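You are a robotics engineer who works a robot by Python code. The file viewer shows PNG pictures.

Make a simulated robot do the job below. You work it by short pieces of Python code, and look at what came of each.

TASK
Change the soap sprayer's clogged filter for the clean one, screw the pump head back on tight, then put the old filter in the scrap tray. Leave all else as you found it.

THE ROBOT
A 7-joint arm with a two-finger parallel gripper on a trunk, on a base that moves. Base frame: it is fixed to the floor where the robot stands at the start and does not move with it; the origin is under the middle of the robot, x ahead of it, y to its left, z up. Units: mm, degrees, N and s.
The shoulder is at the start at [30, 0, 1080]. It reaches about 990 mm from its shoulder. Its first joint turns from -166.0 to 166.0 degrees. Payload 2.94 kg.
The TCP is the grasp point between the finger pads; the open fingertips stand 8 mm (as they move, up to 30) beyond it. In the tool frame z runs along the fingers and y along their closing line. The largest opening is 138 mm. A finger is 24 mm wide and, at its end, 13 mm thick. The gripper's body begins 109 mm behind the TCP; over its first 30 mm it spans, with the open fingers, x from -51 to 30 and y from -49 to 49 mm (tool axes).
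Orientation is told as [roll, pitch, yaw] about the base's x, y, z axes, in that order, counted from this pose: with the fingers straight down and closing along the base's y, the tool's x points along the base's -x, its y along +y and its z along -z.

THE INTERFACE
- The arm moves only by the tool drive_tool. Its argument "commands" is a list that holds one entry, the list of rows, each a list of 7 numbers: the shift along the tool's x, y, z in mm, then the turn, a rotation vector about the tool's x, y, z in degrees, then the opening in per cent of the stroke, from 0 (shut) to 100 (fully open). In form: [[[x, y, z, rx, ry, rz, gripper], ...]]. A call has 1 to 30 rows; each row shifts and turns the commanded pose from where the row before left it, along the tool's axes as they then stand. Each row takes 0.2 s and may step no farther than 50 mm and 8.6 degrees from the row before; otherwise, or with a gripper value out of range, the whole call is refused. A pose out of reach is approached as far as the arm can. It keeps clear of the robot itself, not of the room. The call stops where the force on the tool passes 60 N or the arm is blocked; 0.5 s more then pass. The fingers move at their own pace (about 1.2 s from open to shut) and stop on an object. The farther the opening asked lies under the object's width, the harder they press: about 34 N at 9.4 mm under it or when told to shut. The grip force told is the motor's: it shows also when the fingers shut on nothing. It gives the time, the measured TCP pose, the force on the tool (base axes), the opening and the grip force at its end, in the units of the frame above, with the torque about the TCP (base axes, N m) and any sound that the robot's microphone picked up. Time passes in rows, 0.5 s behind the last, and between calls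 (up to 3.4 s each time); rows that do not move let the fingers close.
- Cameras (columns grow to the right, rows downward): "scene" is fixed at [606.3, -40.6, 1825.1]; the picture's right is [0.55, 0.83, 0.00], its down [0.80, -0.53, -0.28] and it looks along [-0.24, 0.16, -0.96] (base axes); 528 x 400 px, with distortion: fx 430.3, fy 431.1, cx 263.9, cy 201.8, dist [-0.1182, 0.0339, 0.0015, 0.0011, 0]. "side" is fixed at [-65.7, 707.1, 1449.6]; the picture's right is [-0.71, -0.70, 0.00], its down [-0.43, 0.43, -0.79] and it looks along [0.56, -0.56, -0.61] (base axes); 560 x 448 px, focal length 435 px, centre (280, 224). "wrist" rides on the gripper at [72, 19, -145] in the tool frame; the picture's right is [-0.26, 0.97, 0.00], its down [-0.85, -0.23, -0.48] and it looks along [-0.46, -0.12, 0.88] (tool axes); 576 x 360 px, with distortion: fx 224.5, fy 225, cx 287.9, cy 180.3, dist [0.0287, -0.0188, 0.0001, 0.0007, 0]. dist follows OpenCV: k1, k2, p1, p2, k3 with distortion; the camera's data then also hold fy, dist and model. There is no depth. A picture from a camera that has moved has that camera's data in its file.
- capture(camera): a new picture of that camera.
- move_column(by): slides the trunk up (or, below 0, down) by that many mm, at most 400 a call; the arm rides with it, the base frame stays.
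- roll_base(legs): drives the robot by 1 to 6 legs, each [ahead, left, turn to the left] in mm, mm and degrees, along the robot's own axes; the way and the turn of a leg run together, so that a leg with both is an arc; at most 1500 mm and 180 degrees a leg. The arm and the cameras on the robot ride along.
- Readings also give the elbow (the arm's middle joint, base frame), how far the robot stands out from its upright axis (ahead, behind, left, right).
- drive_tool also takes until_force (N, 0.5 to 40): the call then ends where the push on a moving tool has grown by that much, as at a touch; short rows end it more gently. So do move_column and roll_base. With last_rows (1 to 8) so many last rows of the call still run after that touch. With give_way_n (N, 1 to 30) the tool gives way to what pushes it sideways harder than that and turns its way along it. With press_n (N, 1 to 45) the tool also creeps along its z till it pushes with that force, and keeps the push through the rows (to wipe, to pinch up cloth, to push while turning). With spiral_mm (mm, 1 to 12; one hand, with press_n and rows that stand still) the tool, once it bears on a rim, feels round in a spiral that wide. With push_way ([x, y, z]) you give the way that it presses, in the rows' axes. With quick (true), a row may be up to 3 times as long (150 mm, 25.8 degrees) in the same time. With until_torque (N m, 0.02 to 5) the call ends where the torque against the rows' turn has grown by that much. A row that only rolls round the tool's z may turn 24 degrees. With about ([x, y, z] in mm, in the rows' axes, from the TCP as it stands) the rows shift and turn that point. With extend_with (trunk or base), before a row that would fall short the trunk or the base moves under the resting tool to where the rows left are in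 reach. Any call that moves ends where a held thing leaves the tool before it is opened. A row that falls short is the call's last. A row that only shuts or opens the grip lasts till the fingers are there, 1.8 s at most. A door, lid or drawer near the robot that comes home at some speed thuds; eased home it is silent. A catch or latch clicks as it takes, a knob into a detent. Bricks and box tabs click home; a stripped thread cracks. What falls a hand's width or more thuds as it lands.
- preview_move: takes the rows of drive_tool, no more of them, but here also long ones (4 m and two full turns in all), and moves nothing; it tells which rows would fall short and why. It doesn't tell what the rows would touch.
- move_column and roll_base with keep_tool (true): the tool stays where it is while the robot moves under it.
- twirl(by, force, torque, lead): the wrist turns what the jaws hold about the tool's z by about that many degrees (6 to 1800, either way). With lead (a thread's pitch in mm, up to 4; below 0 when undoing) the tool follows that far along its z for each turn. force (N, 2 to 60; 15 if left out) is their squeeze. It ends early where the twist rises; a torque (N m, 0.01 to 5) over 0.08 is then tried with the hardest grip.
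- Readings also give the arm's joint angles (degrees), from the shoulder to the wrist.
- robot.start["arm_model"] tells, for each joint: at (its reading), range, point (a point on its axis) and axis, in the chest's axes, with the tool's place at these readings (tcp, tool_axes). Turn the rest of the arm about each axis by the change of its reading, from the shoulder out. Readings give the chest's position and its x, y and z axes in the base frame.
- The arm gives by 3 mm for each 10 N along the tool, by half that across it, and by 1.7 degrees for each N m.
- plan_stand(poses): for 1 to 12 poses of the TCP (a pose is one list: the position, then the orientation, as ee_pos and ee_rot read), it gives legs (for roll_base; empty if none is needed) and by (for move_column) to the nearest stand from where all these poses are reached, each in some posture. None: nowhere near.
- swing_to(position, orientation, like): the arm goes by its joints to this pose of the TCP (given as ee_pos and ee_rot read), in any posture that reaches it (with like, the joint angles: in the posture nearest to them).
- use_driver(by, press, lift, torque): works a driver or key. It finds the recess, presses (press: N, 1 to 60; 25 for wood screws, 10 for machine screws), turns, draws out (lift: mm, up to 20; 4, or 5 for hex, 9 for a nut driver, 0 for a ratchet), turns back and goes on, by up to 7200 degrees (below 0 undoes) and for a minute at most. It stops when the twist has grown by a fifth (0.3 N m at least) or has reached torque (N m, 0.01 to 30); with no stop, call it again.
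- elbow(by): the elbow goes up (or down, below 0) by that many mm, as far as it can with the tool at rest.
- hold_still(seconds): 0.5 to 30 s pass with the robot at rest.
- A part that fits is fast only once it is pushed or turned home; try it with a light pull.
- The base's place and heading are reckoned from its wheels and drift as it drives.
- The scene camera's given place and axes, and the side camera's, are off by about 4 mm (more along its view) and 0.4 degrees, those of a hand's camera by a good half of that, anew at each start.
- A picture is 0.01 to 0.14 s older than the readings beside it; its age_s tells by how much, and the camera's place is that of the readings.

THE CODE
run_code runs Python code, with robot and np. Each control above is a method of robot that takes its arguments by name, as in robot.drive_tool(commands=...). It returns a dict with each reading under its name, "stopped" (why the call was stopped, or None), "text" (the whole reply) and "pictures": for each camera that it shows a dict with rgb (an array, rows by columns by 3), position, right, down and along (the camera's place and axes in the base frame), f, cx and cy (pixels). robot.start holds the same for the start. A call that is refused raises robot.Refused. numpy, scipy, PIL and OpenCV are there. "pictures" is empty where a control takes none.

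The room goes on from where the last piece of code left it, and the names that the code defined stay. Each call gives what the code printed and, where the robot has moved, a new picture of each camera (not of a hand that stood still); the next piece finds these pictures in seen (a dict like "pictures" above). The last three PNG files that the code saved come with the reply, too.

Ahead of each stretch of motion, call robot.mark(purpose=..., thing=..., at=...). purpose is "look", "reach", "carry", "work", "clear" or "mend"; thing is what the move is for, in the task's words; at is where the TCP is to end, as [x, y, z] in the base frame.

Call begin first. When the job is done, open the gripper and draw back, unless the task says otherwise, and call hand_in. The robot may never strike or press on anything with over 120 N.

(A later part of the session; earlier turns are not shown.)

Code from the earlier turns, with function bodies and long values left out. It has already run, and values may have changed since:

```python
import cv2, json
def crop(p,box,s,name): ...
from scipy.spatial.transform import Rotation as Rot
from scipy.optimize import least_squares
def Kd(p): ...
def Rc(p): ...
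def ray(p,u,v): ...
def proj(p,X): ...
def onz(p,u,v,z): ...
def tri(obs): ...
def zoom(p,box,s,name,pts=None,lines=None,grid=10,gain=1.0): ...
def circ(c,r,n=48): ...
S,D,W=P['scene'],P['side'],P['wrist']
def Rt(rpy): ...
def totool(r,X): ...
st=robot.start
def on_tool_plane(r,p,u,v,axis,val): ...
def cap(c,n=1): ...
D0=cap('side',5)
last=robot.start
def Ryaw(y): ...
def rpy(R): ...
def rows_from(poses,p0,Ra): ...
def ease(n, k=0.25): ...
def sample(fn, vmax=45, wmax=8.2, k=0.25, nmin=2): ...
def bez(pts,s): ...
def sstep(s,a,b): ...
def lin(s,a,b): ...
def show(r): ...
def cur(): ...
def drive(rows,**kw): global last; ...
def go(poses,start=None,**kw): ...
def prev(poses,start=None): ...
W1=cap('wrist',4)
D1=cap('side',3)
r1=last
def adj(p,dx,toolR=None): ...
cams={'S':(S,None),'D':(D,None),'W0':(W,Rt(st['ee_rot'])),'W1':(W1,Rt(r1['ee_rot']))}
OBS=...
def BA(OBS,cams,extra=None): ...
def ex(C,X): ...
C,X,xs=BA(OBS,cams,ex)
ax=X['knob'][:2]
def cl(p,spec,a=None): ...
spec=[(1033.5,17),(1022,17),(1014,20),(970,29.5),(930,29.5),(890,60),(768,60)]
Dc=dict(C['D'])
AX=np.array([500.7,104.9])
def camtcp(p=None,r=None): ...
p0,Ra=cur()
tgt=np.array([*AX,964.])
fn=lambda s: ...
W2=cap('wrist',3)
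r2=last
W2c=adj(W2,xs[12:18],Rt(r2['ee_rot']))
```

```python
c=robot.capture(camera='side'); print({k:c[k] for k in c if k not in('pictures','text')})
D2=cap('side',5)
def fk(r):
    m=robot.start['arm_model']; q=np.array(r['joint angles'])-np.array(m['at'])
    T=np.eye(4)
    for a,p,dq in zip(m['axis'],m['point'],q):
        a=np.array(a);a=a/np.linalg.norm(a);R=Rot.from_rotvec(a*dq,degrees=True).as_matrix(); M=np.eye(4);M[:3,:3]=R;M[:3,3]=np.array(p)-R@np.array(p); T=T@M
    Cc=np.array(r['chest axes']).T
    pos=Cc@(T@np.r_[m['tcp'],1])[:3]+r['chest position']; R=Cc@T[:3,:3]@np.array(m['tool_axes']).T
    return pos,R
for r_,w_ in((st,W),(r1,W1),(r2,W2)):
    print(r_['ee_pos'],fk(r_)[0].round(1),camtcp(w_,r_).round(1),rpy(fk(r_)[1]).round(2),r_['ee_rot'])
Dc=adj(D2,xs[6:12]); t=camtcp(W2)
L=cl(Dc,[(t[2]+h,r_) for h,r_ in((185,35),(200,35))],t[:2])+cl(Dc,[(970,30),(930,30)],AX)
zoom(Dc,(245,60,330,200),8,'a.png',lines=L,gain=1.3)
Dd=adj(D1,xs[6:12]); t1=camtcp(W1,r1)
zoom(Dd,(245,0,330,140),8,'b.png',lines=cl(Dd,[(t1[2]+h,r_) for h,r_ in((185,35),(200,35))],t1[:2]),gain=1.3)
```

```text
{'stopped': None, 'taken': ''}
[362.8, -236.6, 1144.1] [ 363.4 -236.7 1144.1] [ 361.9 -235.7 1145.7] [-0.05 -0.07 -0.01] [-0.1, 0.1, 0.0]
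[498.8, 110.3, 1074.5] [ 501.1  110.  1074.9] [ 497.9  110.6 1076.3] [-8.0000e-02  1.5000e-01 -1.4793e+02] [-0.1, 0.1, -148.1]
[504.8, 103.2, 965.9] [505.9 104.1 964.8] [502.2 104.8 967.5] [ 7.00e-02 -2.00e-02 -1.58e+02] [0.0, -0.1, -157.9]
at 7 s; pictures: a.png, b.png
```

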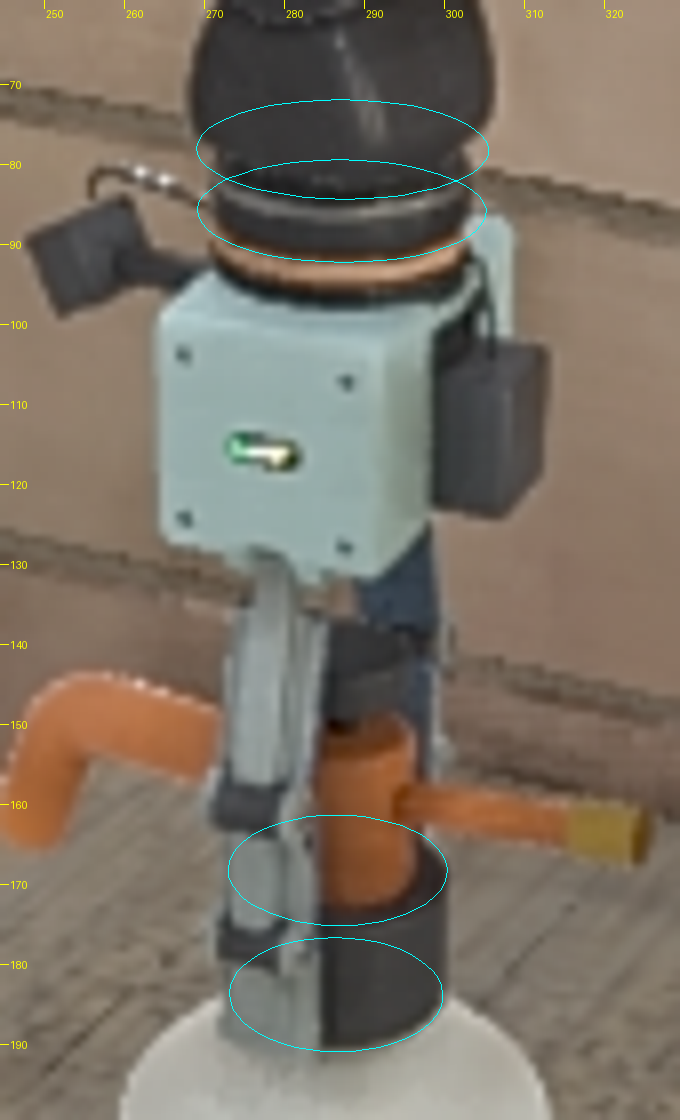

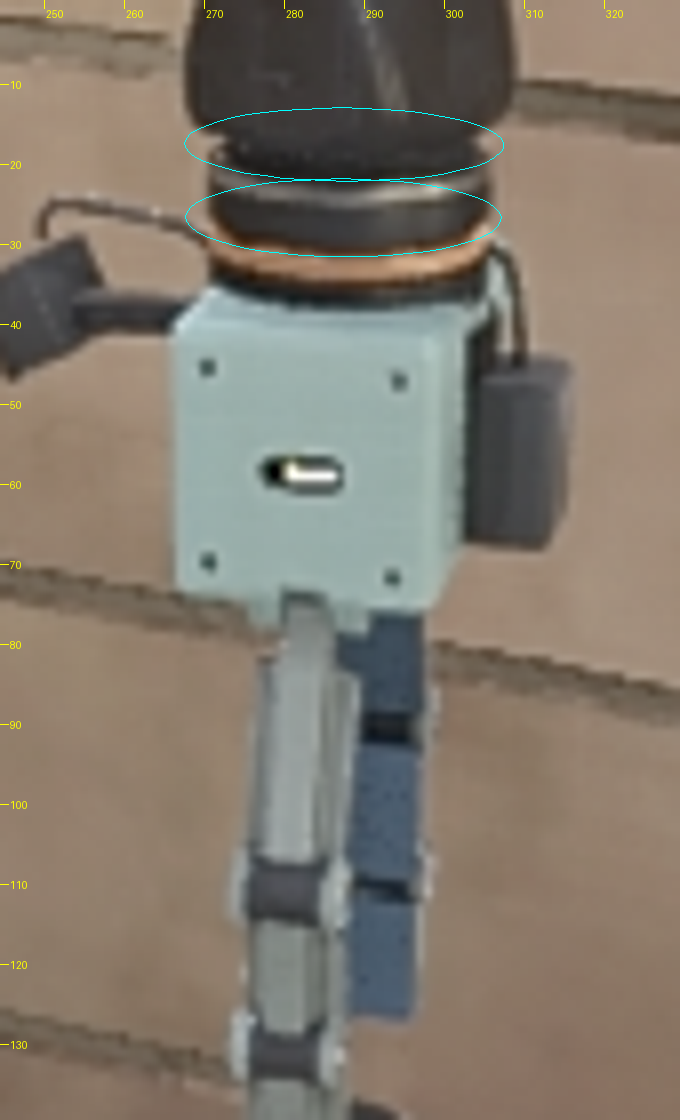

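```python
r=drive([[-2,0,0,0,0,0,48],[0,0,0,0,0,0,0]])
robot.mark(purpose='work',thing='pump head',at=[501,105,966])
r=drive([[0,0,0,0,0,-1.5,0],[0,0,0,0,0,-2,0],[0,0,0,0,0,-2,0]],until_torque=2.0)
```

```text
{'stopped': None, 'time_s': 7.6, 'ee_pos': [502.8, 103.0, 965.7], 'ee_rot': [0.0, 0.0, -157.8], 'ft_force': [0.2, 0.8, 0.1], 'wrist_torque': [0.01, 0.0, -0.02], 'opening': 61.6, 'grip_force': 33.4, 'joint angles': [-24.1, 23.3, -14.8, 100.1, 6.9, 57.5, 164.6]}
    ["joints allow a turn about the tool's z of: [10.0, -360.0]"]
{'stopped': None, 'time_s': 8.6, 'ee_pos': [502.5, 103.5, 965.8], 'ee_rot': [0.0, 0.0, -153.7], 'ft_force': [0.4, 2.3, 0.5], 'wrist_torque': [-0.04, 0.04, -0.63], 'opening': 61.6, 'grip_force': 33.4, 'joint angles': [-23.6, 23.1, -14.1, 100.2, 6.5, 57.4, 160.8]}
    ["joints allow a turn about the tool's z of: [50.0, -360.0]"]
at 9 s; pictures: scene, wrist, side
```

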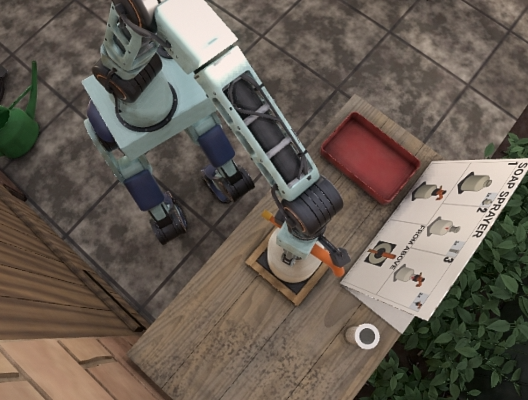

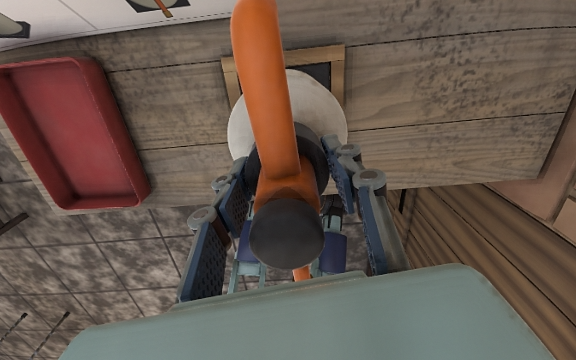

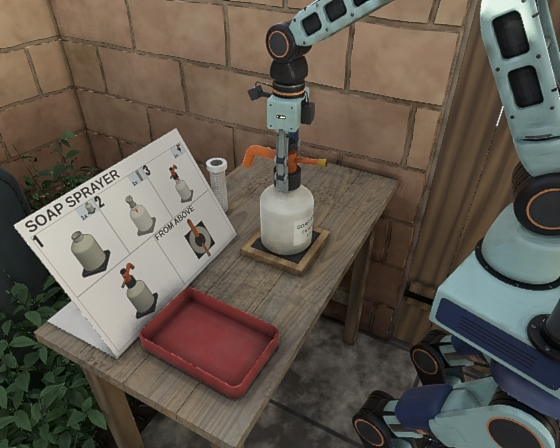

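```python
CMD_YAW=-158.1+5.5
r=drive([[0,0,-.04,0,0,-4,0],[0,0,-.05,0,0,-5,0],[0,0,-.06,0,0,-6,0]],until_torque=1.5)
CMD_YAW+=15
W3=cap('wrist',2)
zoom(W3,(180,20,420,300),4,'a.png',gain=1.3)
```

```text
{'stopped': None, 'time_s': 9.6, 'ee_pos': [502.6, 103.4, 966.0], 'ee_rot': [0.0, 0.0, -137.9], 'ft_force': [0.7, 3.6, 0.0], 'wrist_torque': [-0.01, 0.12, -0.29], 'opening': 61.6, 'grip_force': 32.9, 'joint angles': [-21.3, 22.9, -11.2, 100.2, 5.2, 57.3, 146.1]}
    ["joints allow a turn about the tool's z of: [30.0, -360.0]"]
at 10 s; pictures: scene, wrist, side, a.png
```

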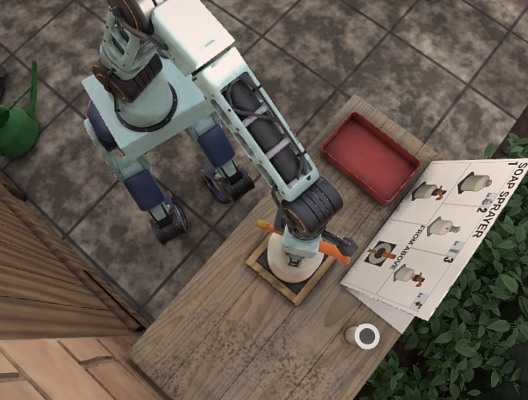

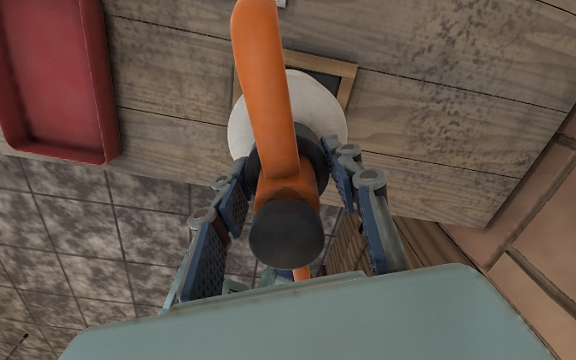

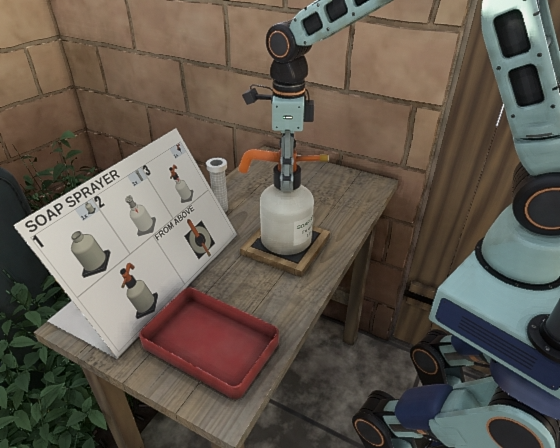

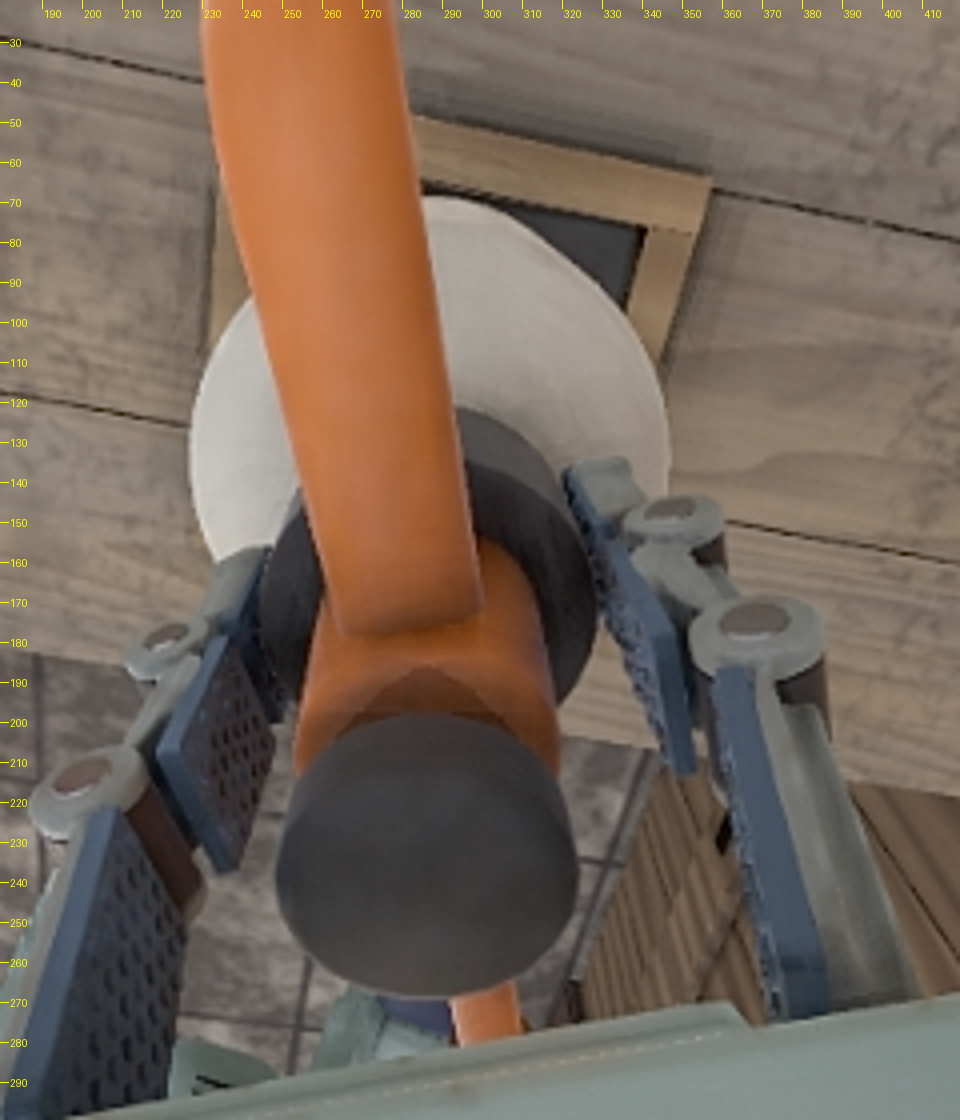

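```python
def turn_rows(deg,lead,g=0,step=18,dxy=(0,0),yaw0=0):
    # deg>0: counter-clockwise from above (undo); rises by lead per turn
    n=int(np.ceil(abs(deg)/step))+2; e=np.diff(np.r_[0,ease(n,.2)]); rows=[]; y=yaw0
    for f in e:
        d=Ryaw(y).T@np.array([dxy[0]*f,dxy[1]*f,lead*deg*f/360])
        rows.append([*map(float,d),0,0,float(-deg*f),g]); y+=deg*f
    return rows
rows=turn_rows(160,3.5,dxy=(0.1,0.5),yaw0=CMD_YAW); print(np.round([x[5] for x in rows],1))
r=drive(rows,until_torque=0.8); CMD_YAW+=160
```

```text
[ -6.4 -14.1 -17.  -17.  -17.  -17.  -17.  -17.  -17.  -14.1  -6.4]
{'stopped': None, 'time_s': 12.2, 'ee_pos': [499.7, 104.6, 966.9], 'ee_rot': [0.0, -0.2, 22.7], 'ft_force': [2.9, 0.4, 2.9], 'wrist_torque': [0.07, -0.05, -0.07], 'opening': 61.6, 'grip_force': 33.1, 'joint angles': [1.7, 23.1, 17.8, 100.3, -8.2, 57.6, -3.5]}
    ["joints allow a turn about the tool's z of: [190.0, -210.0]"]
at 12 s; pictures: scene, wrist, side
```

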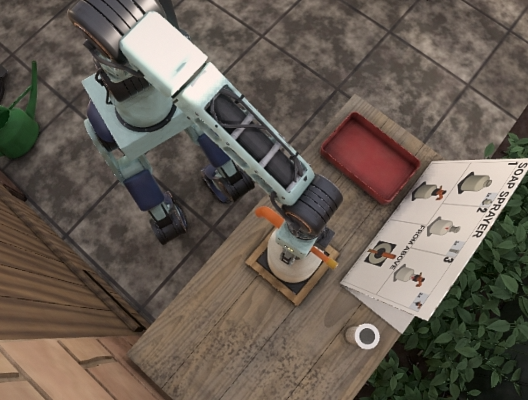

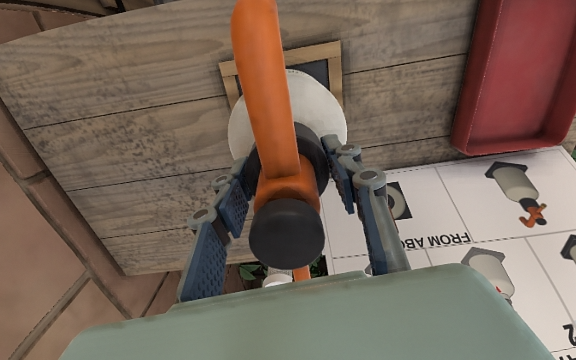

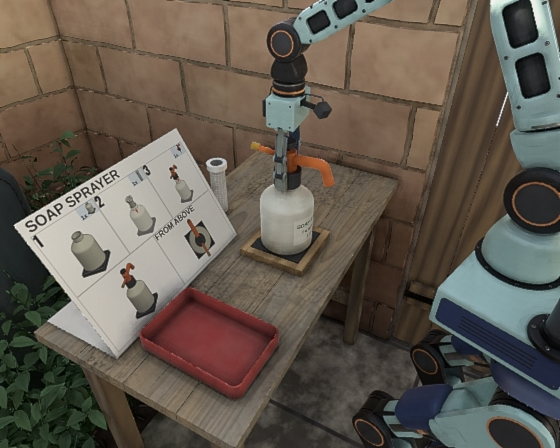

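```python
W4=cap('wrist',3); r4=last; S4=cap('scene',2); D4=cap('side',2)
rows=turn_rows(176,8.0,dxy=(0.5,0.0),yaw0=CMD_YAW)
r=drive(rows,until_torque=0.8); CMD_YAW+=176
```

```text
{'stopped': None, 'time_s': 14.9, 'ee_pos': [501.2, 104.3, 969.9], 'ee_rot': [-0.1, 0.1, -161.4], 'ft_force': [0.5, 0.9, -4.0], 'wrist_torque': [-0.02, 0.0, -0.06], 'opening': 61.6, 'grip_force': 33.4, 'joint angles': [28.7, 32.7, 55.5, 100.1, -29.9, 63.2, -162.0]}
    ["joints allow a turn about the tool's z of: [360.0, -30.0]"]
at 15 s; pictures: scene, wrist, side
```

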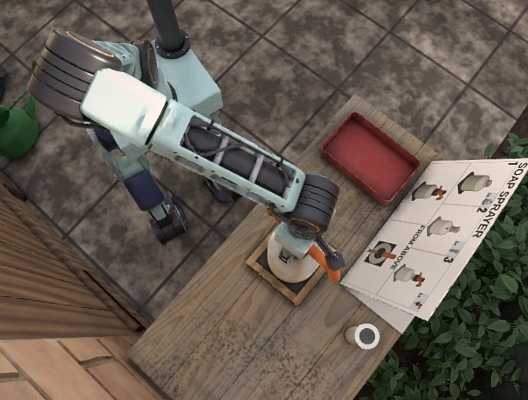

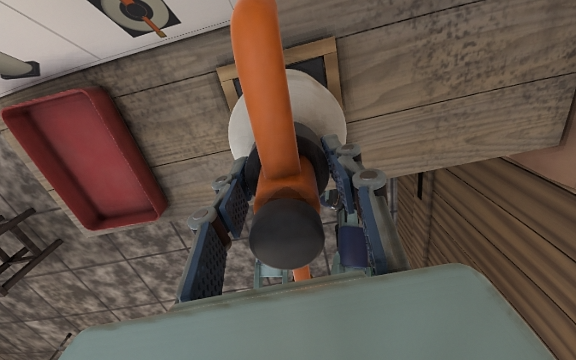

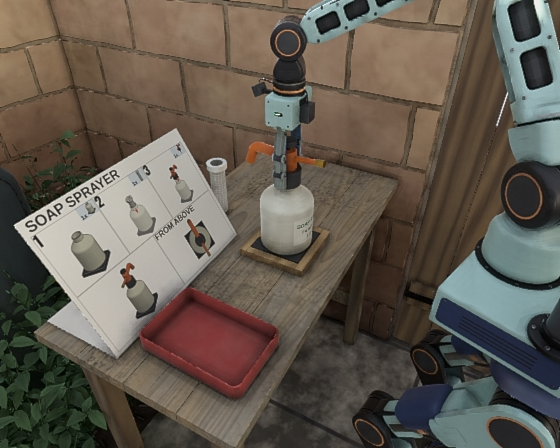

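```python
W5=cap('wrist',2); r5=last
def regrip_rows(dyaw,dz_net,g=57,H=90,dxy=(0,0),yaw0=0):
    sg=np.sign(dyaw); a=abs(dyaw)
    up=[(15,2),(28,6),(28,10),(15,16),(4,21)]; dn=[(-3,20),(-14,13),(-27,7),(-28,3),(-13,1),(-5+dz_net,0)]
    rest=a-sum(x[1] for x in up+dn); n=int(np.ceil(rest/23))
    seq=up+[(0,rest/n)]*n+dn; rows=[]; y=yaw0
    for i,(dz,dy) in enumerate(seq):
        f=1/n if len(up)<=i<len(up)+n else 0
        d=Ryaw(y).T@np.array([dxy[0]*f,dxy[1]*f,dz]); rows.append([*map(float,d),0,0,float(-sg*dy),g]); y+=sg*dy
    return rows
rows=[[0,0,0,0,0,0,57]]+regrip_rows(-356.4,-1.6,yaw0=CMD_YAW)
print(len(rows),robot.preview_move(commands=[rows])['text'])
robot.mark(purpose='reach',thing='pump head',at=[501,104,969])
r=drive(rows); CMD_YAW-=356.4
W6=cap('wrist',2); print(camtcp(W6))
W6c=adj(W6,xs[12:18],Rt(last['ee_rot']))
zoom(W6c,(180,90,420,320),5,'a.png',lines=cl(W6c,[(1039,17.5),(974,30),(934,30)],AX),gain=1.4)
```

```text
24 every row is in reach
Traceback (most recent call last):
  File "code18", line 15, in <module>
    r=drive(rows); CMD_YAW-=356.4
  File "code7", line 39, in drive
    last=robot.drive_tool(commands=[rows],**kw); LOG.append(last); show(last); return last
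Refused: row 4 steps farther than a row can; nothing moved
at 15 s; pictures: scene, wrist, side
```

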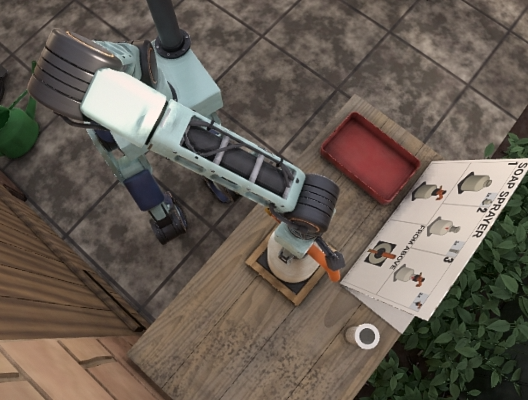

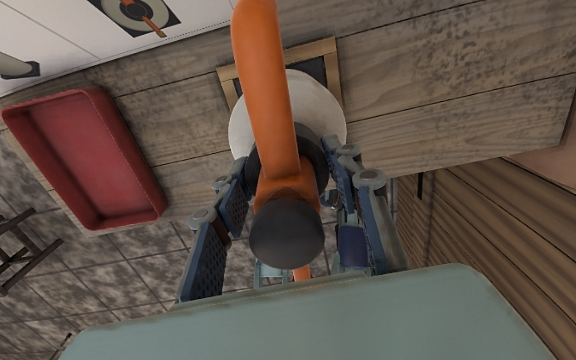

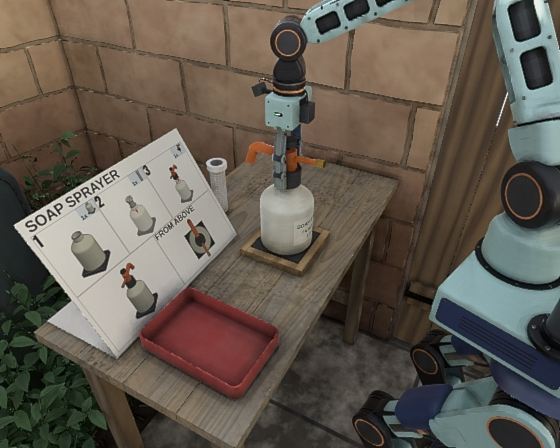

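```python
def regrip_rows(dyaw,dz_net,g=57,dxy=(0,0),yaw0=0):
    sg=np.sign(dyaw); a=abs(dyaw)
    up=[(16,2),(30,6),(28,8.5),(14,8.5),(0,16)]; dn=[(0,16),(-14,8.5),(-28,6),(-28,3),(-13,1),(-5+dz_net,0)]
    rest=a-sum(x[1] for x in up+dn); n=int(np.ceil(rest/23))
    seq=up+[(0,rest/n)]*n+dn; rows=[]; y=yaw0
    for i,(dz,dy) in enumerate(seq):
        f=1 if i==len(up)+n+1 else 0
        d=Ryaw(y).T@np.array([dxy[0]*f,dxy[1]*f,dz]); rows.append([*map(float,d),0,0,float(-sg*dy),g]); y+=sg*dy
    return rows
rows=[[0,0,0,0,0,0,57]]+regrip_rows(-356.4,-1.6,yaw0=CMD_YAW)
print(len(rows),robot.preview_move(commands=[rows])['text'])
robot.mark(purpose='reach',thing='pump head',at=[501,104,969])
r=drive(rows); CMD_YAW-=356.4
W6=cap('wrist',2); print(camtcp(W6))
W6c=adj(W6,xs[12:18],Rt(last['ee_rot']))
zoom(W6c,(180,90,420,320),5,'a.png',lines=cl(W6c,[(1039,17.5),(974,30),(934,30)],AX),gain=1.4)
```

```text
25 every row is in reach
{'stopped': None, 'time_s': 20.5, 'ee_pos': [500.0, 104.8, 970.4], 'ee_rot': [0.3, -0.1, -157.9], 'ft_force': [-1.2, 0.7, -0.7], 'wrist_torque': [0.02, 0.0, -0.03], 'opening': 78.6, 'grip_force': 0.2, 'joint angles': [-13.9, 22.2, -1.5, 100.2, 0.2, 57.7, 170.4]}
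    ["joints allow a turn about the tool's z of: [10.0, -360.0]"]
[498.03232454 105.22704446 972.12769082]
at 21 s; pictures: scene, wrist, side, a.png
```

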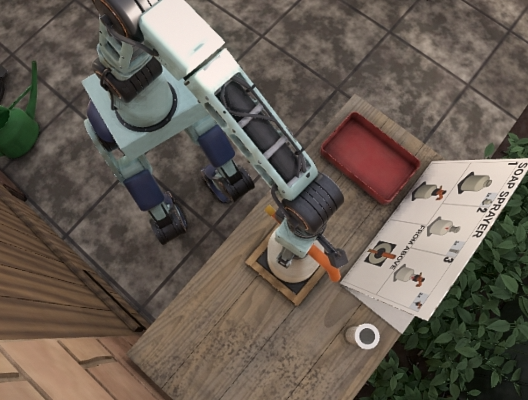

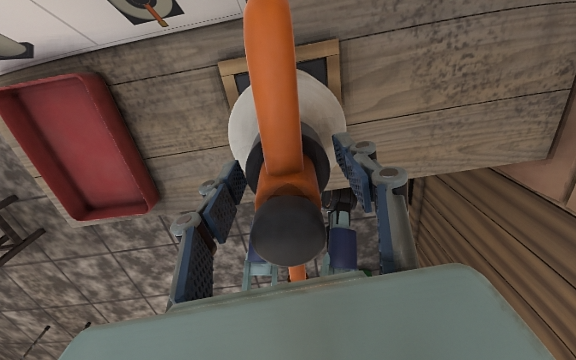

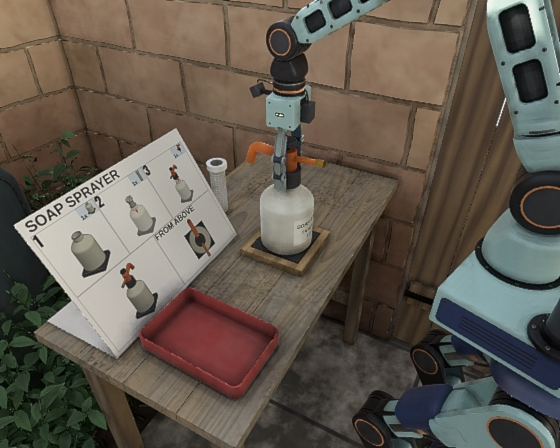

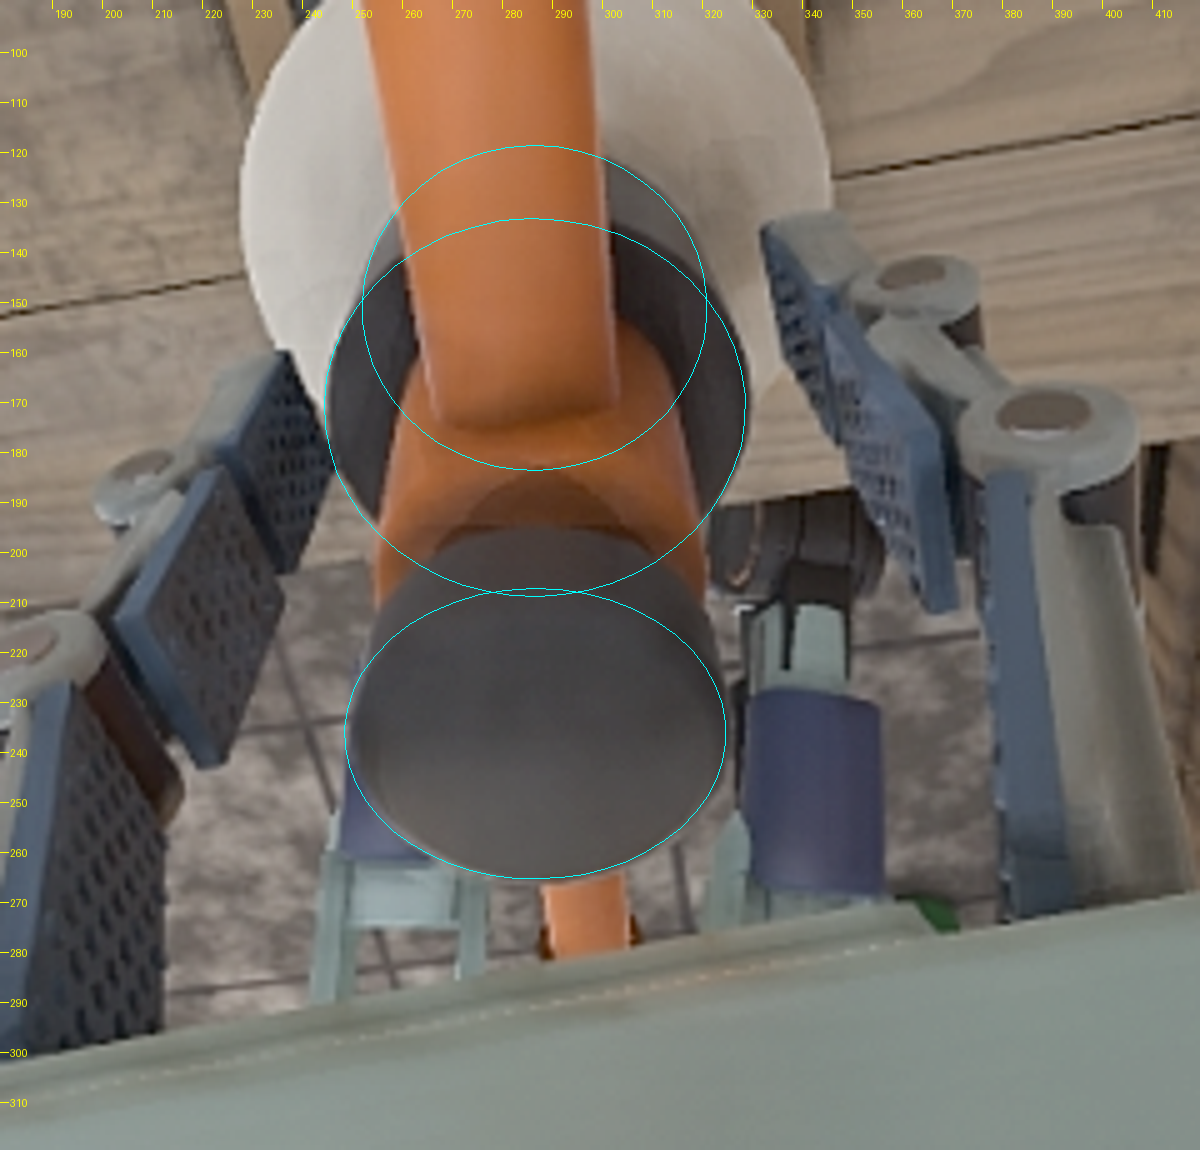

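```python
r=drive([[1.2,0,0,0,0,0,48],[0,0,0,0,0,0,0]])
robot.mark(purpose='work',thing='pump head',at=[501,104,973])
HEAD=356.5 # degrees undone so far
rows=turn_rows(100,4.0,yaw0=CMD_YAW); rows[0][2]-=.6; rows[1][2]-=.6; rows[2][2]-=.5
r=drive(rows,until_torque=0.8); CMD_YAW+=100; HEAD+=100
if r['ft_force'][2]<-3.5 and not r['stopped']:
    r=drive(turn_rows(90,4.0,yaw0=CMD_YAW),until_torque=0.8); CMD_YAW+=90; HEAD+=90
print(CMD_YAW,HEAD)
```

```text
{'stopped': None, 'time_s': 21.4, 'ee_pos': [501.5, 104.5, 971.1], 'ee_rot': [0.2, 0.3, -158.1], 'ft_force': [-0.9, 0.6, 0.5], 'wrist_torque': [-0.07, -0.05, -0.04], 'opening': 60.8, 'grip_force': 33.2, 'joint angles': [-13.7, 22.2, -1.5, 100.1, 0.6, 57.5, 170.0]}
    ["joints allow a turn about the tool's z of: [10.0, -360.0]"]
{'stopped': None, 'time_s': 23.4, 'ee_pos': [502.3, 103.8, 973.6], 'ee_rot': [0.0, 0.2, -58.0], 'ft_force': [-1.2, 0.0, -4.9], 'wrist_torque': [0.0, -0.01, -0.01], 'opening': 60.8, 'grip_force': 33.6, 'joint angles': [1.3, 23.0, 17.4, 99.7, -7.7, 58.4, 76.8]}
    ["joints allow a turn about the tool's z of: [110.0, -290.0]"]
{'stopped': None, 'time_s': 25.1, 'ee_pos': [501.5, 103.8, 974.6], 'ee_rot': [0.1, 0.3, 31.9], 'ft_force': [-0.4, 0.4, -5.7], 'wrist_torque': [0.02, 0.04, -0.05], 'opening': 60.8, 'grip_force': 33.1, 'joint angles': [14.9, 26.1, 35.4, 99.2, -17.0, 60.4, -5.6]}
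    ["joints allow a turn about the tool's z of: [200.0, -200.0]"]
32.00000000000003 546.5
at 25 s; pictures: scene, wrist, side
```

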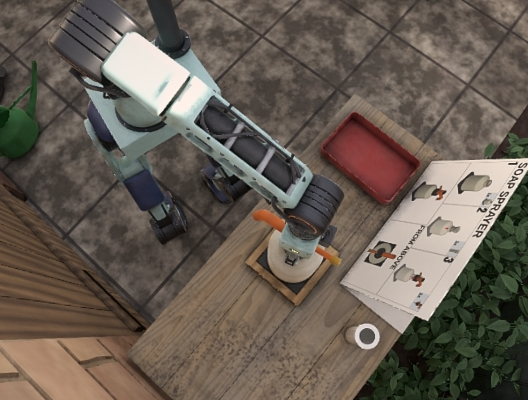

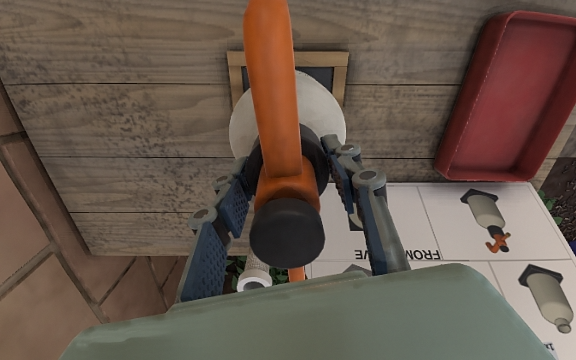

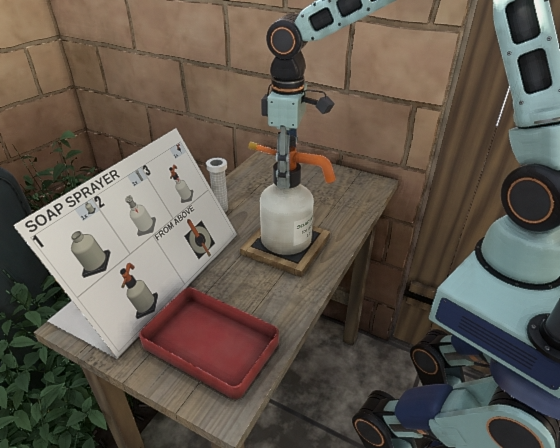

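```python
D7=cap('side',6); W7=cap('wrist',3); r7=last; S7=cap('scene',4)
def shift(a,b,box):
    g=lambda p:cv2.cvtColor(p['rgb'],cv2.COLOR_RGB2GRAY).astype(np.float32)
    A,B=g(a),g(b); m=np.zeros(A.shape,np.uint8); m[box[1]:box[3],box[0]:box[2]]=1
    x0,y0,x1,y1=box
    from scipy.ndimage import map_coordinates,gaussian_filter
    A=gaussian_filter(A,.7);B=gaussian_filter(B,.7)
    yy,xx=np.mgrid[y0:y1,x0:x1]
    f=lambda t:(map_coordinates(B,[yy+t[1],xx+t[0]],order=3,prefilter=False)*t[2]+t[3]-map_coordinates(A,[yy,xx],order=3,prefilter=False)).ravel()
    return least_squares(f,[0,0,1,0],diff_step=None,x_scale=[1,1,.1,10]).x[:2].round(2)
print('label',shift(D0,D7,(294,218,311,245)),'bottom',shift(D0,D7,(268,246,300,257)),'shoulder',shift(D0,D7,(255,185,272,205)),'frame',shift(D0,D7,(280,262,310,280)))
a=np.hstack([D0['rgb'][150:285,235:335],D7['rgb'][150:285,235:335]])
zoom(a,(0,0,200,135),6.5,'a.png',gain=1.3,grid=0)
```

```text
label [-0. -0.] bottom [ 0.   -0.01] shoulder [-0.2   0.03] frame [0. 0.]
at 25 s; pictures: a.png
```

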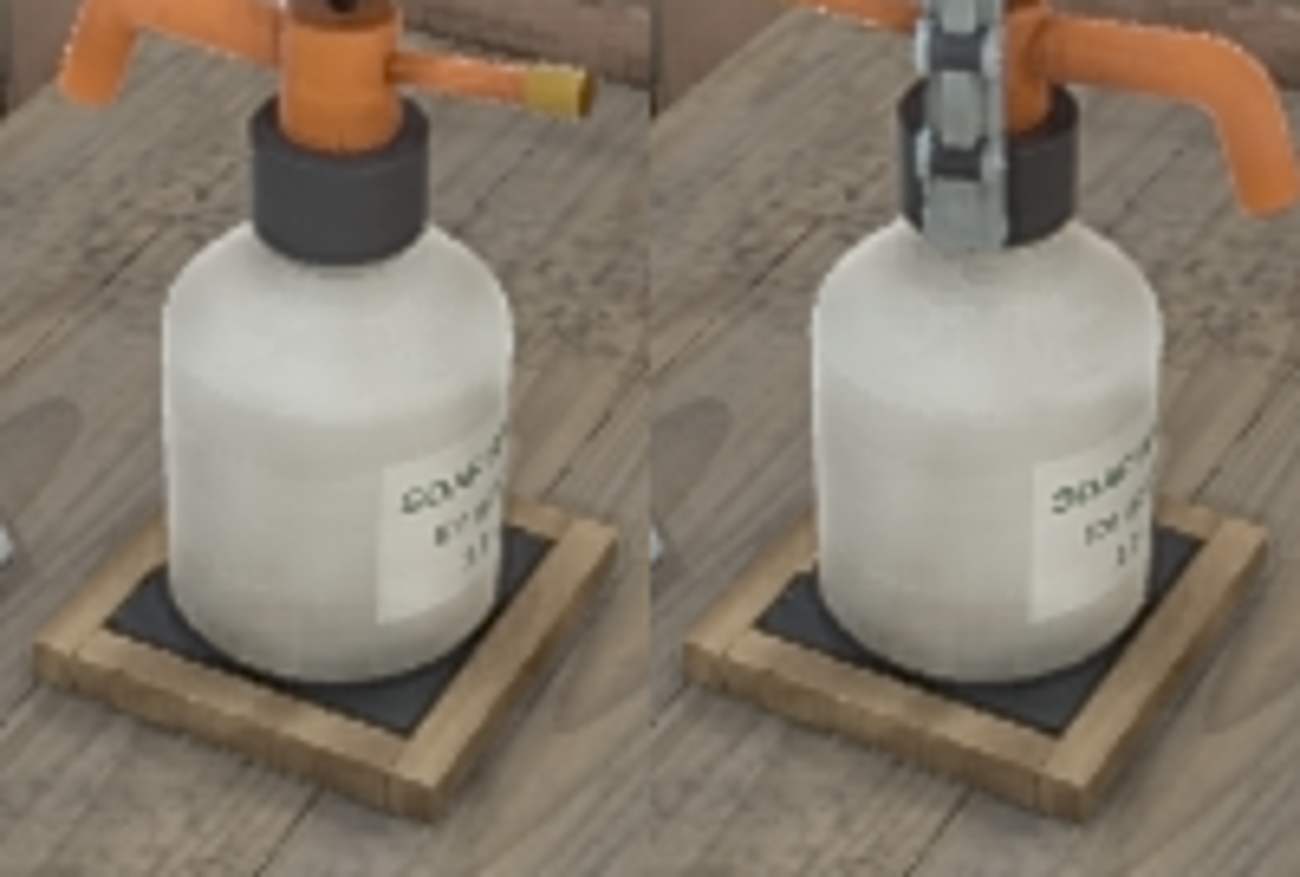

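```python
r=drive(turn_rows(90,4.0,yaw0=CMD_YAW),until_torque=0.8); CMD_YAW+=90; HEAD+=90
if r['ft_force'][2]<-3.5 and not r['stopped']:
    r=drive(turn_rows(80,4.0,yaw0=CMD_YAW),until_torque=0.8); CMD_YAW+=80; HEAD+=80
print(CMD_YAW,HEAD)
```

```text
{'stopped': None, 'time_s': 26.8, 'ee_pos': [503.6, 104.7, 974.5], 'ee_rot': [0.1, -0.1, 122.2], 'ft_force': [0.1, 0.0, -5.6], 'wrist_torque': [0.03, -0.02, 0.03], 'opening': 60.8, 'grip_force': 33.3, 'joint angles': [28.2, 32.4, 54.9, 99.3, -29.1, 64.0, -86.3]}
    ["joints allow a turn about the tool's z of: [290.0, -110.0]"]
{'stopped': None, 'time_s': 28.6, 'ee_pos': [502.7, 105.3, 974.9], 'ee_rot': [0.0, 0.0, -158.0], 'ft_force': [-0.8, 0.5, -5.2], 'wrist_torque': [0.08, -0.04, -0.03], 'opening': 60.8, 'grip_force': 33.7, 'joint angles': [37.2, 43.4, 73.0, 99.4, -43.9, 71.5, -155.0]}
    ["joints allow a turn about the tool's z of: [360.0, -30.0]"]
202.00000000000003 716.5
at 29 s; pictures: scene, wrist, side
```

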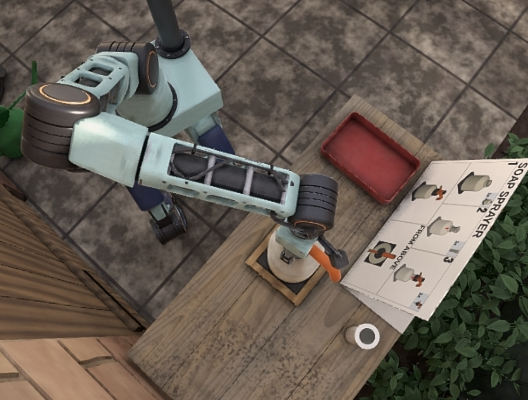

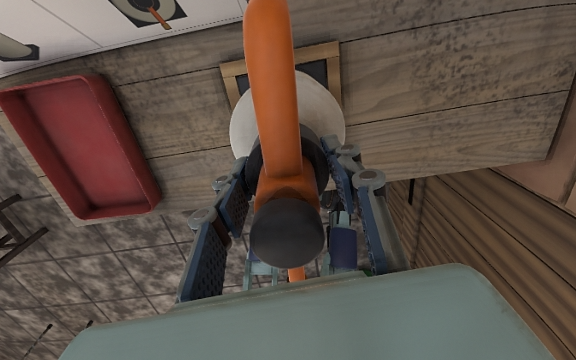

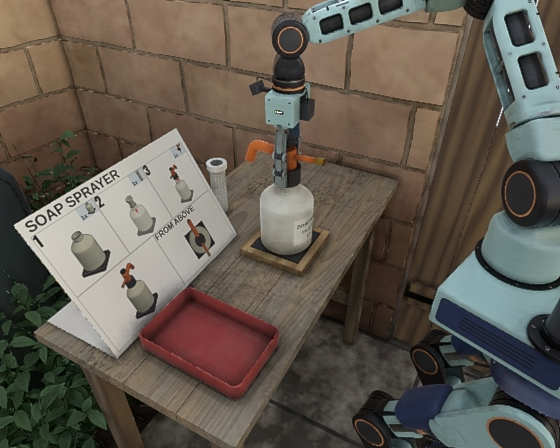

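```python
print(last['elbow'],last['stands out'])
r=drive([[0,0,-.06,0,0,-5,0],[0,0,-.07,0,0,-6,0],[0,0,-.04,0,0,-4,0]],until_torque=0.8); CMD_YAW+=15; HEAD+=15
print(last['elbow'],last['stands out'])
```

```text
[253.3, -127.9, 1335.1] [599.0, 283.0, 283.0, 283.0]
{'stopped': None, 'time_s': 29.6, 'ee_pos': [502.6, 104.9, 975.1], 'ee_rot': [-0.1, 0.1, -142.9], 'ft_force': [-0.2, 1.2, -2.6], 'wrist_torque': [0.09, -0.02, -0.03], 'opening': 60.8, 'grip_force': 33.1, 'joint angles': [38.2, 45.6, 75.8, 99.4, -46.3, 73.1, -168.5]}
    ["joints allow a turn about the tool's z of: [360.0, -10.0]"]
[254.7, -135.9, 1324.5] [594.0, 283.0, 283.0, 283.0]
at 30 s; pictures: scene, wrist, side
```

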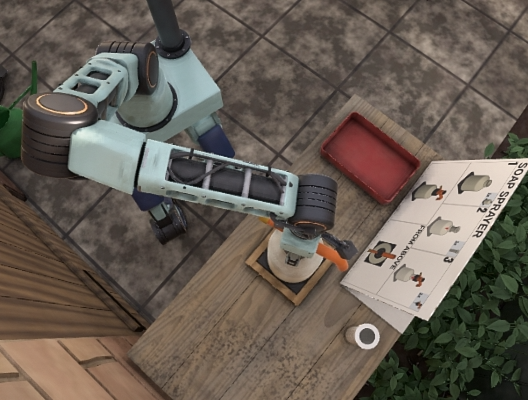

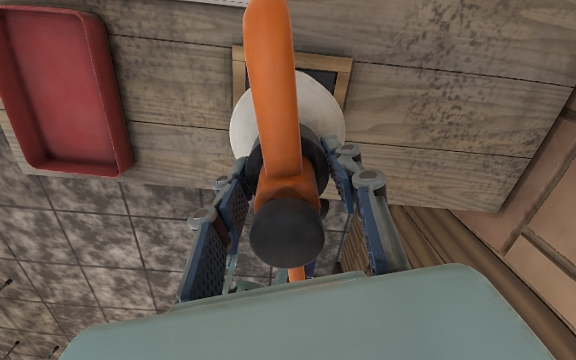

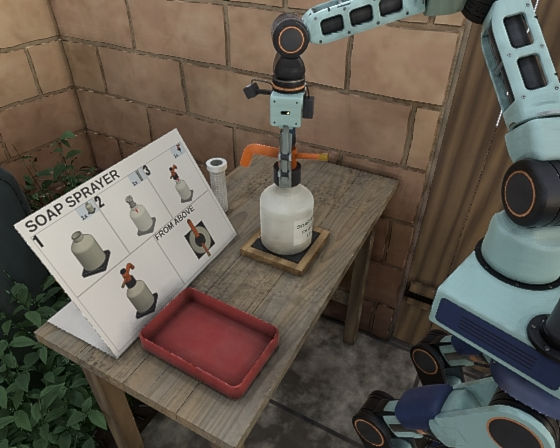

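```python
r=robot.hold_still(seconds=1.0); show(r); last=r
M=robot.start['arm_model']
def fkq(q,chest=(1.1,-0.1,1078.9)):
    T=np.eye(4); fr=[]
    for a,p,dq in zip(M['axis'],M['point'],np.array(q)-M['at']):
        a=np.array(a);a=a/np.linalg.norm(a); fr.append(((T@np.r_[p,1])[:3]+chest,T[:3,:3]@a))
        R=Rot.from_rotvec(a*dq,degrees=True).as_matrix(); A=np.eye(4);A[:3,:3]=R;A[:3,3]=np.array(p)-R@np.array(p); T=T@A
    return (T@np.r_[M['tcp'],1])[:3]+chest,T[:3,:3]@np.array(M['tool_axes']).T,fr
def simpath(q,poses,sub=3,pr=4):
    q=np.array(q,float); rg=np.array(M['range']); mid=rg.mean(1); half=(rg[:,1]-rg[:,0])/2
    for i,(p,R,g) in enumerate(poses):
        for it in range(sub):
            x,Q,fr=fkq(q); e=np.r_[(p-x)/300,Rot.from_matrix(R@Q.T).as_rotvec()]
            J=np.array([np.r_[np.cross(a,x-o)/300,a] for o,a in fr]).T
            Ji=np.linalg.pinv(J); n=-((q-mid)/half)**3*0.03
            q=q+np.degrees(Ji@e+(np.eye(7)-Ji@J)@n)
        if i%pr==0 or i==len(poses)-1: print(i,p.round(),q.round(),'elbow',fr[3][0].round(),'wrist',fr[5][0].round())
    return q
def Rside(yaw,tilt):
    # start from the top-down pose at this yaw, lean the tool's z toward its own +x by tilt
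    return Ryaw(yaw)@Rot.from_euler('y',tilt,degrees=True).as_matrix()
print(Rside(-73,70).round(2))
p0=np.array([*AX,974.]); TH=20; a_=107.
Rg=Rside(a_-180,90-TH); G=np.array([*AX,958.])-10*Rg[:,2]
for ye in (a_+180,a_-180):
    fn=lambda s:(bez([p0+[0,0,88],p0+[20,-70,110],G-110*Rg[:,2]+[0,0,20],G-60*Rg[:,2]],s),Rside(217+(ye-217)*s,(90-TH)*s),57)
    B=[(p0+[0,0,44],Ryaw(217),57),(p0+[0,0,88],Ryaw(217),57)]+sample(fn,k=0)+[(G,Rg,57)]
    print('end yaw',ye,len(B)); simpath(last['joint angles'],B)
    prev(B[:2]+B[2:-1][::-2][::-1]+B[-1:],start=(p0,Ryaw(217)))
```

```text
{'stopped': None, 'time_s': 30.6, 'ee_pos': [502.5, 105.1, 975.0], 'ee_rot': [0.0, 0.1, -142.9], 'ft_force': [-0.3, 1.2, -3.4], 'wrist_torque': [0.05, -0.12, -0.03], 'opening': 60.8, 'grip_force': 33.0, 'joint angles': [38.2, 45.6, 75.7, 99.5, -46.3, 73.1, -168.4]}
    ['mean force: [-0.72, 1.42, -2.57]']
[[-0.1   0.96 -0.27]
 [ 0.33  0.29  0.9 ]
 [ 0.94  0.   -0.34]]
end yaw 287.0 16
0 [ 501.  105. 1018.] [  39.   43.   79.   96.  -43.   78. -170.] elbow [ 246. -133. 1338.] wrist [ 501.  105. 1290.]
4 [ 513.   62. 1065.] [  60.   49.   97.  102.  -46.   72. -191.] elbow [ 193. -218. 1318.] wrist [ 468.    2. 1326.]
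8 [ 524.   28. 1040.] [  69.   76.  106.  102.  -50.   72. -219.] elbow [ 188. -311. 1175.] wrist [ 480. -133. 1255.]
12 [ 524.   27. 1001.] [  62.  100.  110.   87.  -45.   87. -245.] elbow [ 228. -299. 1032.] wrist [ 550. -205. 1140.]
15 [503.  96. 961.] [  54.  111.  111.   86.  -45.   90. -251.] elbow [ 257. -257.  962.] wrist [ 578. -149. 1054.]
would fall short: row 5, 6, 7, 8, 9, 10 (row 5: joint 6, 7 at its end (1 is at the shoulder); short by 22.0 mm and 15.0 degrees; another posture of the arm reaches the last pose; with extend_with the robot looks for a place from which the rows are in reach)
end yaw -73.0 40
0 [ 501.  105. 1018.] [  39.   43.   79.   96.  -43.   78. -170.] elbow [ 246. -133. 1338.] wrist [ 501.  105. 1290.]
4 [ 505.   89. 1066.] [  47.   36.   82.   97.  -39.   75. -152.] elbow [ 202. -132. 1369.] wrist [ 479.   82. 1336.]
8 [ 511.   69. 1066.] [  49.   25.   77.  102.  -37.   66. -123.] elbow [ 162.  -98. 1401.] wrist [ 452.   88. 1331.]
12 [ 516.   52. 1062.] [ 34.  21.  63. 102. -42.  68. -88.] elbow [ 167.  -55. 1410.] wrist [ 453.  126. 1316.]
16 [ 520.   39. 1054.] [ 16.  28.  49.  92. -47.  84. -56.] elbow [ 221.  -29. 1385.] wrist [ 499.  167. 1293.]
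20 [ 523.   29. 1043.] [  4.  40.  36.  74. -44. 103. -35.] elbow [ 287.    2. 1335.] wrist [ 583.  177. 1263.]
24 [ 525.   24. 1030.] [ -2.  55.  26.  49. -34. 121. -18.] elbow [ 344.   23. 1259.] wrist [ 675.  136. 1227.]
28 [ 526.   23. 1016.] [ -2.  77.  20.  10. -20. 145.  -0.] elbow [ 390.   30. 1110.] wrist [ 733.   43. 1187.]
numpy/linalg/_linalg.py:2431: RuntimeWarning: invalid value encountered in det
  r = _umath_linalg.det(a, signature=signature)
Traceback (most recent call last):
  File "code24", line 29, in <module>
    print('end yaw',ye,len(B)); simpath(last['joint angles'],B)
                                ~~~~~~~^^^^^^^^^^^^^^^^^^^^^^^^
  File "code24", line 14, in simpath
    x,Q,fr=fkq(q); e=np.r_[(p-x)/300,Rot.from_matrix(R@Q.T).as_rotvec()]
                                     ~~~~~~~~~~~~~~~^^^^^^^
numpy.linalg.LinAlgError: SVD did not converge
at 31 s; pictures: scene, wrist, side
```

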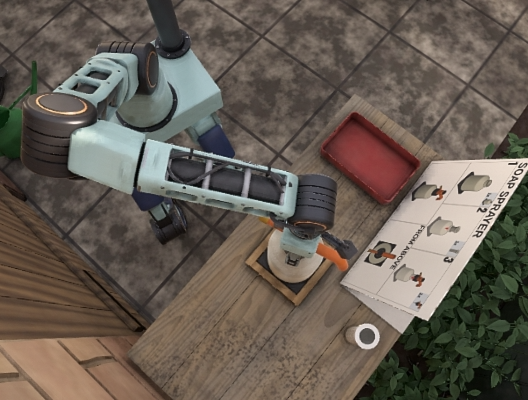

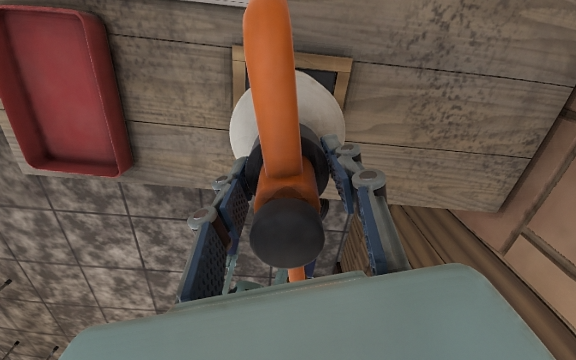

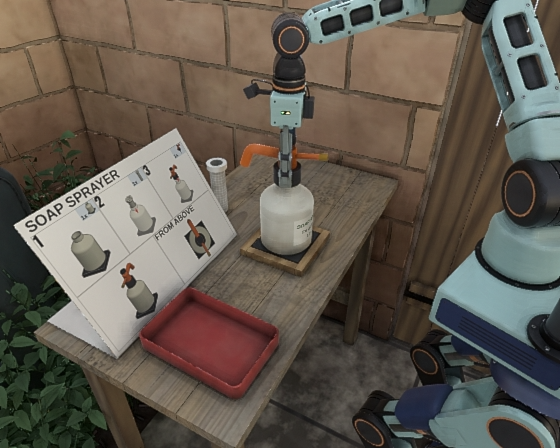

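```python
def Rlean(yaw,tilt,az):
    # top-down pose at this yaw, then its z leant by tilt toward the azimuth az
    k=np.array([np.sin(np.radians(az)),-np.cos(np.radians(az)),0])
    return Rot.from_rotvec(k*tilt,degrees=True).as_matrix()@Ryaw(yaw)
TH=25; a_=109.
Rg=Rlean(a_,90-TH,a_); print(Rg.round(2))
ZC=958.5
G=np.array([*AX,ZC])-11*Rg[:,2]
p0=np.array([*AX,974.])
PRE=G-62*Rg[:,2]
def fn(s):
    return (bez([p0+[0,0,70],p0+[0,0,125],PRE+[12,-35,150],PRE-50*Rg[:,2],PRE],s),Rlean(217+(a_-217)*lin(s,0,.8),(90-TH)*lin(s,0.05,.9),a_),57)
B=[(p0+[0,0,12],Ryaw(217),57),(p0+[0,0,40],Ryaw(217),57),(p0+[0,0,70],Ryaw(217),57)]+sample(fn,k=0)
q=simpath(last['joint angles'],B+[(G,Rg,57)],pr=2); print(len(B))
prev(B+[(G,Rg,57)],start=(p0,Ryaw(217)))
```

```text
[[ 0.14 -0.95 -0.3 ]
 [-0.4  -0.33  0.86]
 [-0.91 -0.   -0.42]]
0 [501. 105. 986.] [  39.   45.   77.   99.  -46.   75. -168.] elbow [ 255. -136. 1328.] wrist [ 501.  105. 1258.]
2 [ 501.  105. 1044.] [  40.   42.   82.   93.  -42.   82. -171.] elbow [ 242. -132. 1342.] wrist [ 501.  105. 1316.]
4 [ 503.   99. 1066.] [  42.   41.   82.   90.  -37.   83. -161.] elbow [ 233. -138. 1346.] wrist [ 510.   79. 1337.]
6 [ 507.   86. 1081.] [  46.   43.   82.   86.  -31.   84. -154.] elbow [ 228. -155. 1340.] wrist [ 526.   31. 1347.]
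8 [ 513.   68. 1089.] [  49.   45.   81.   83.  -25.   85. -146.] elbow [ 227. -172. 1329.] wrist [ 544.  -20. 1345.]
10 [ 519.   51. 1089.] [  50.   48.   78.   79.  -19.   86. -138.] elbow [ 230. -189. 1314.] wrist [ 561.  -69. 1329.]
12 [ 524.   36. 1080.] [  51.   52.   75.   77.  -14.   88. -130.] elbow [ 236. -204. 1296.] wrist [ 576. -114. 1301.]
14 [ 528.   25. 1063.] [  52.   55.   72.   75.   -8.   89. -121.] elbow [ 244. -218. 1274.] wrist [ 589. -152. 1261.]
16 [ 530.   20. 1042.] [  52.   60.   68.   73.   -3.   89. -112.] elbow [ 253. -229. 1250.] wrist [ 599. -180. 1212.]
18 [ 529.   24. 1014.] [  51.   66.   65.   73.    2.   89. -106.] elbow [ 263. -242. 1215.] wrist [ 606. -201. 1147.]
20 [504.  95. 963.] [  51.   69.   65.   85.    3.   76. -108.] elbow [ 270. -246. 1193.] wrist [ 584. -138. 1078.]
20
every row is in reach
at 31 s; pictures: scene, wrist, side
```

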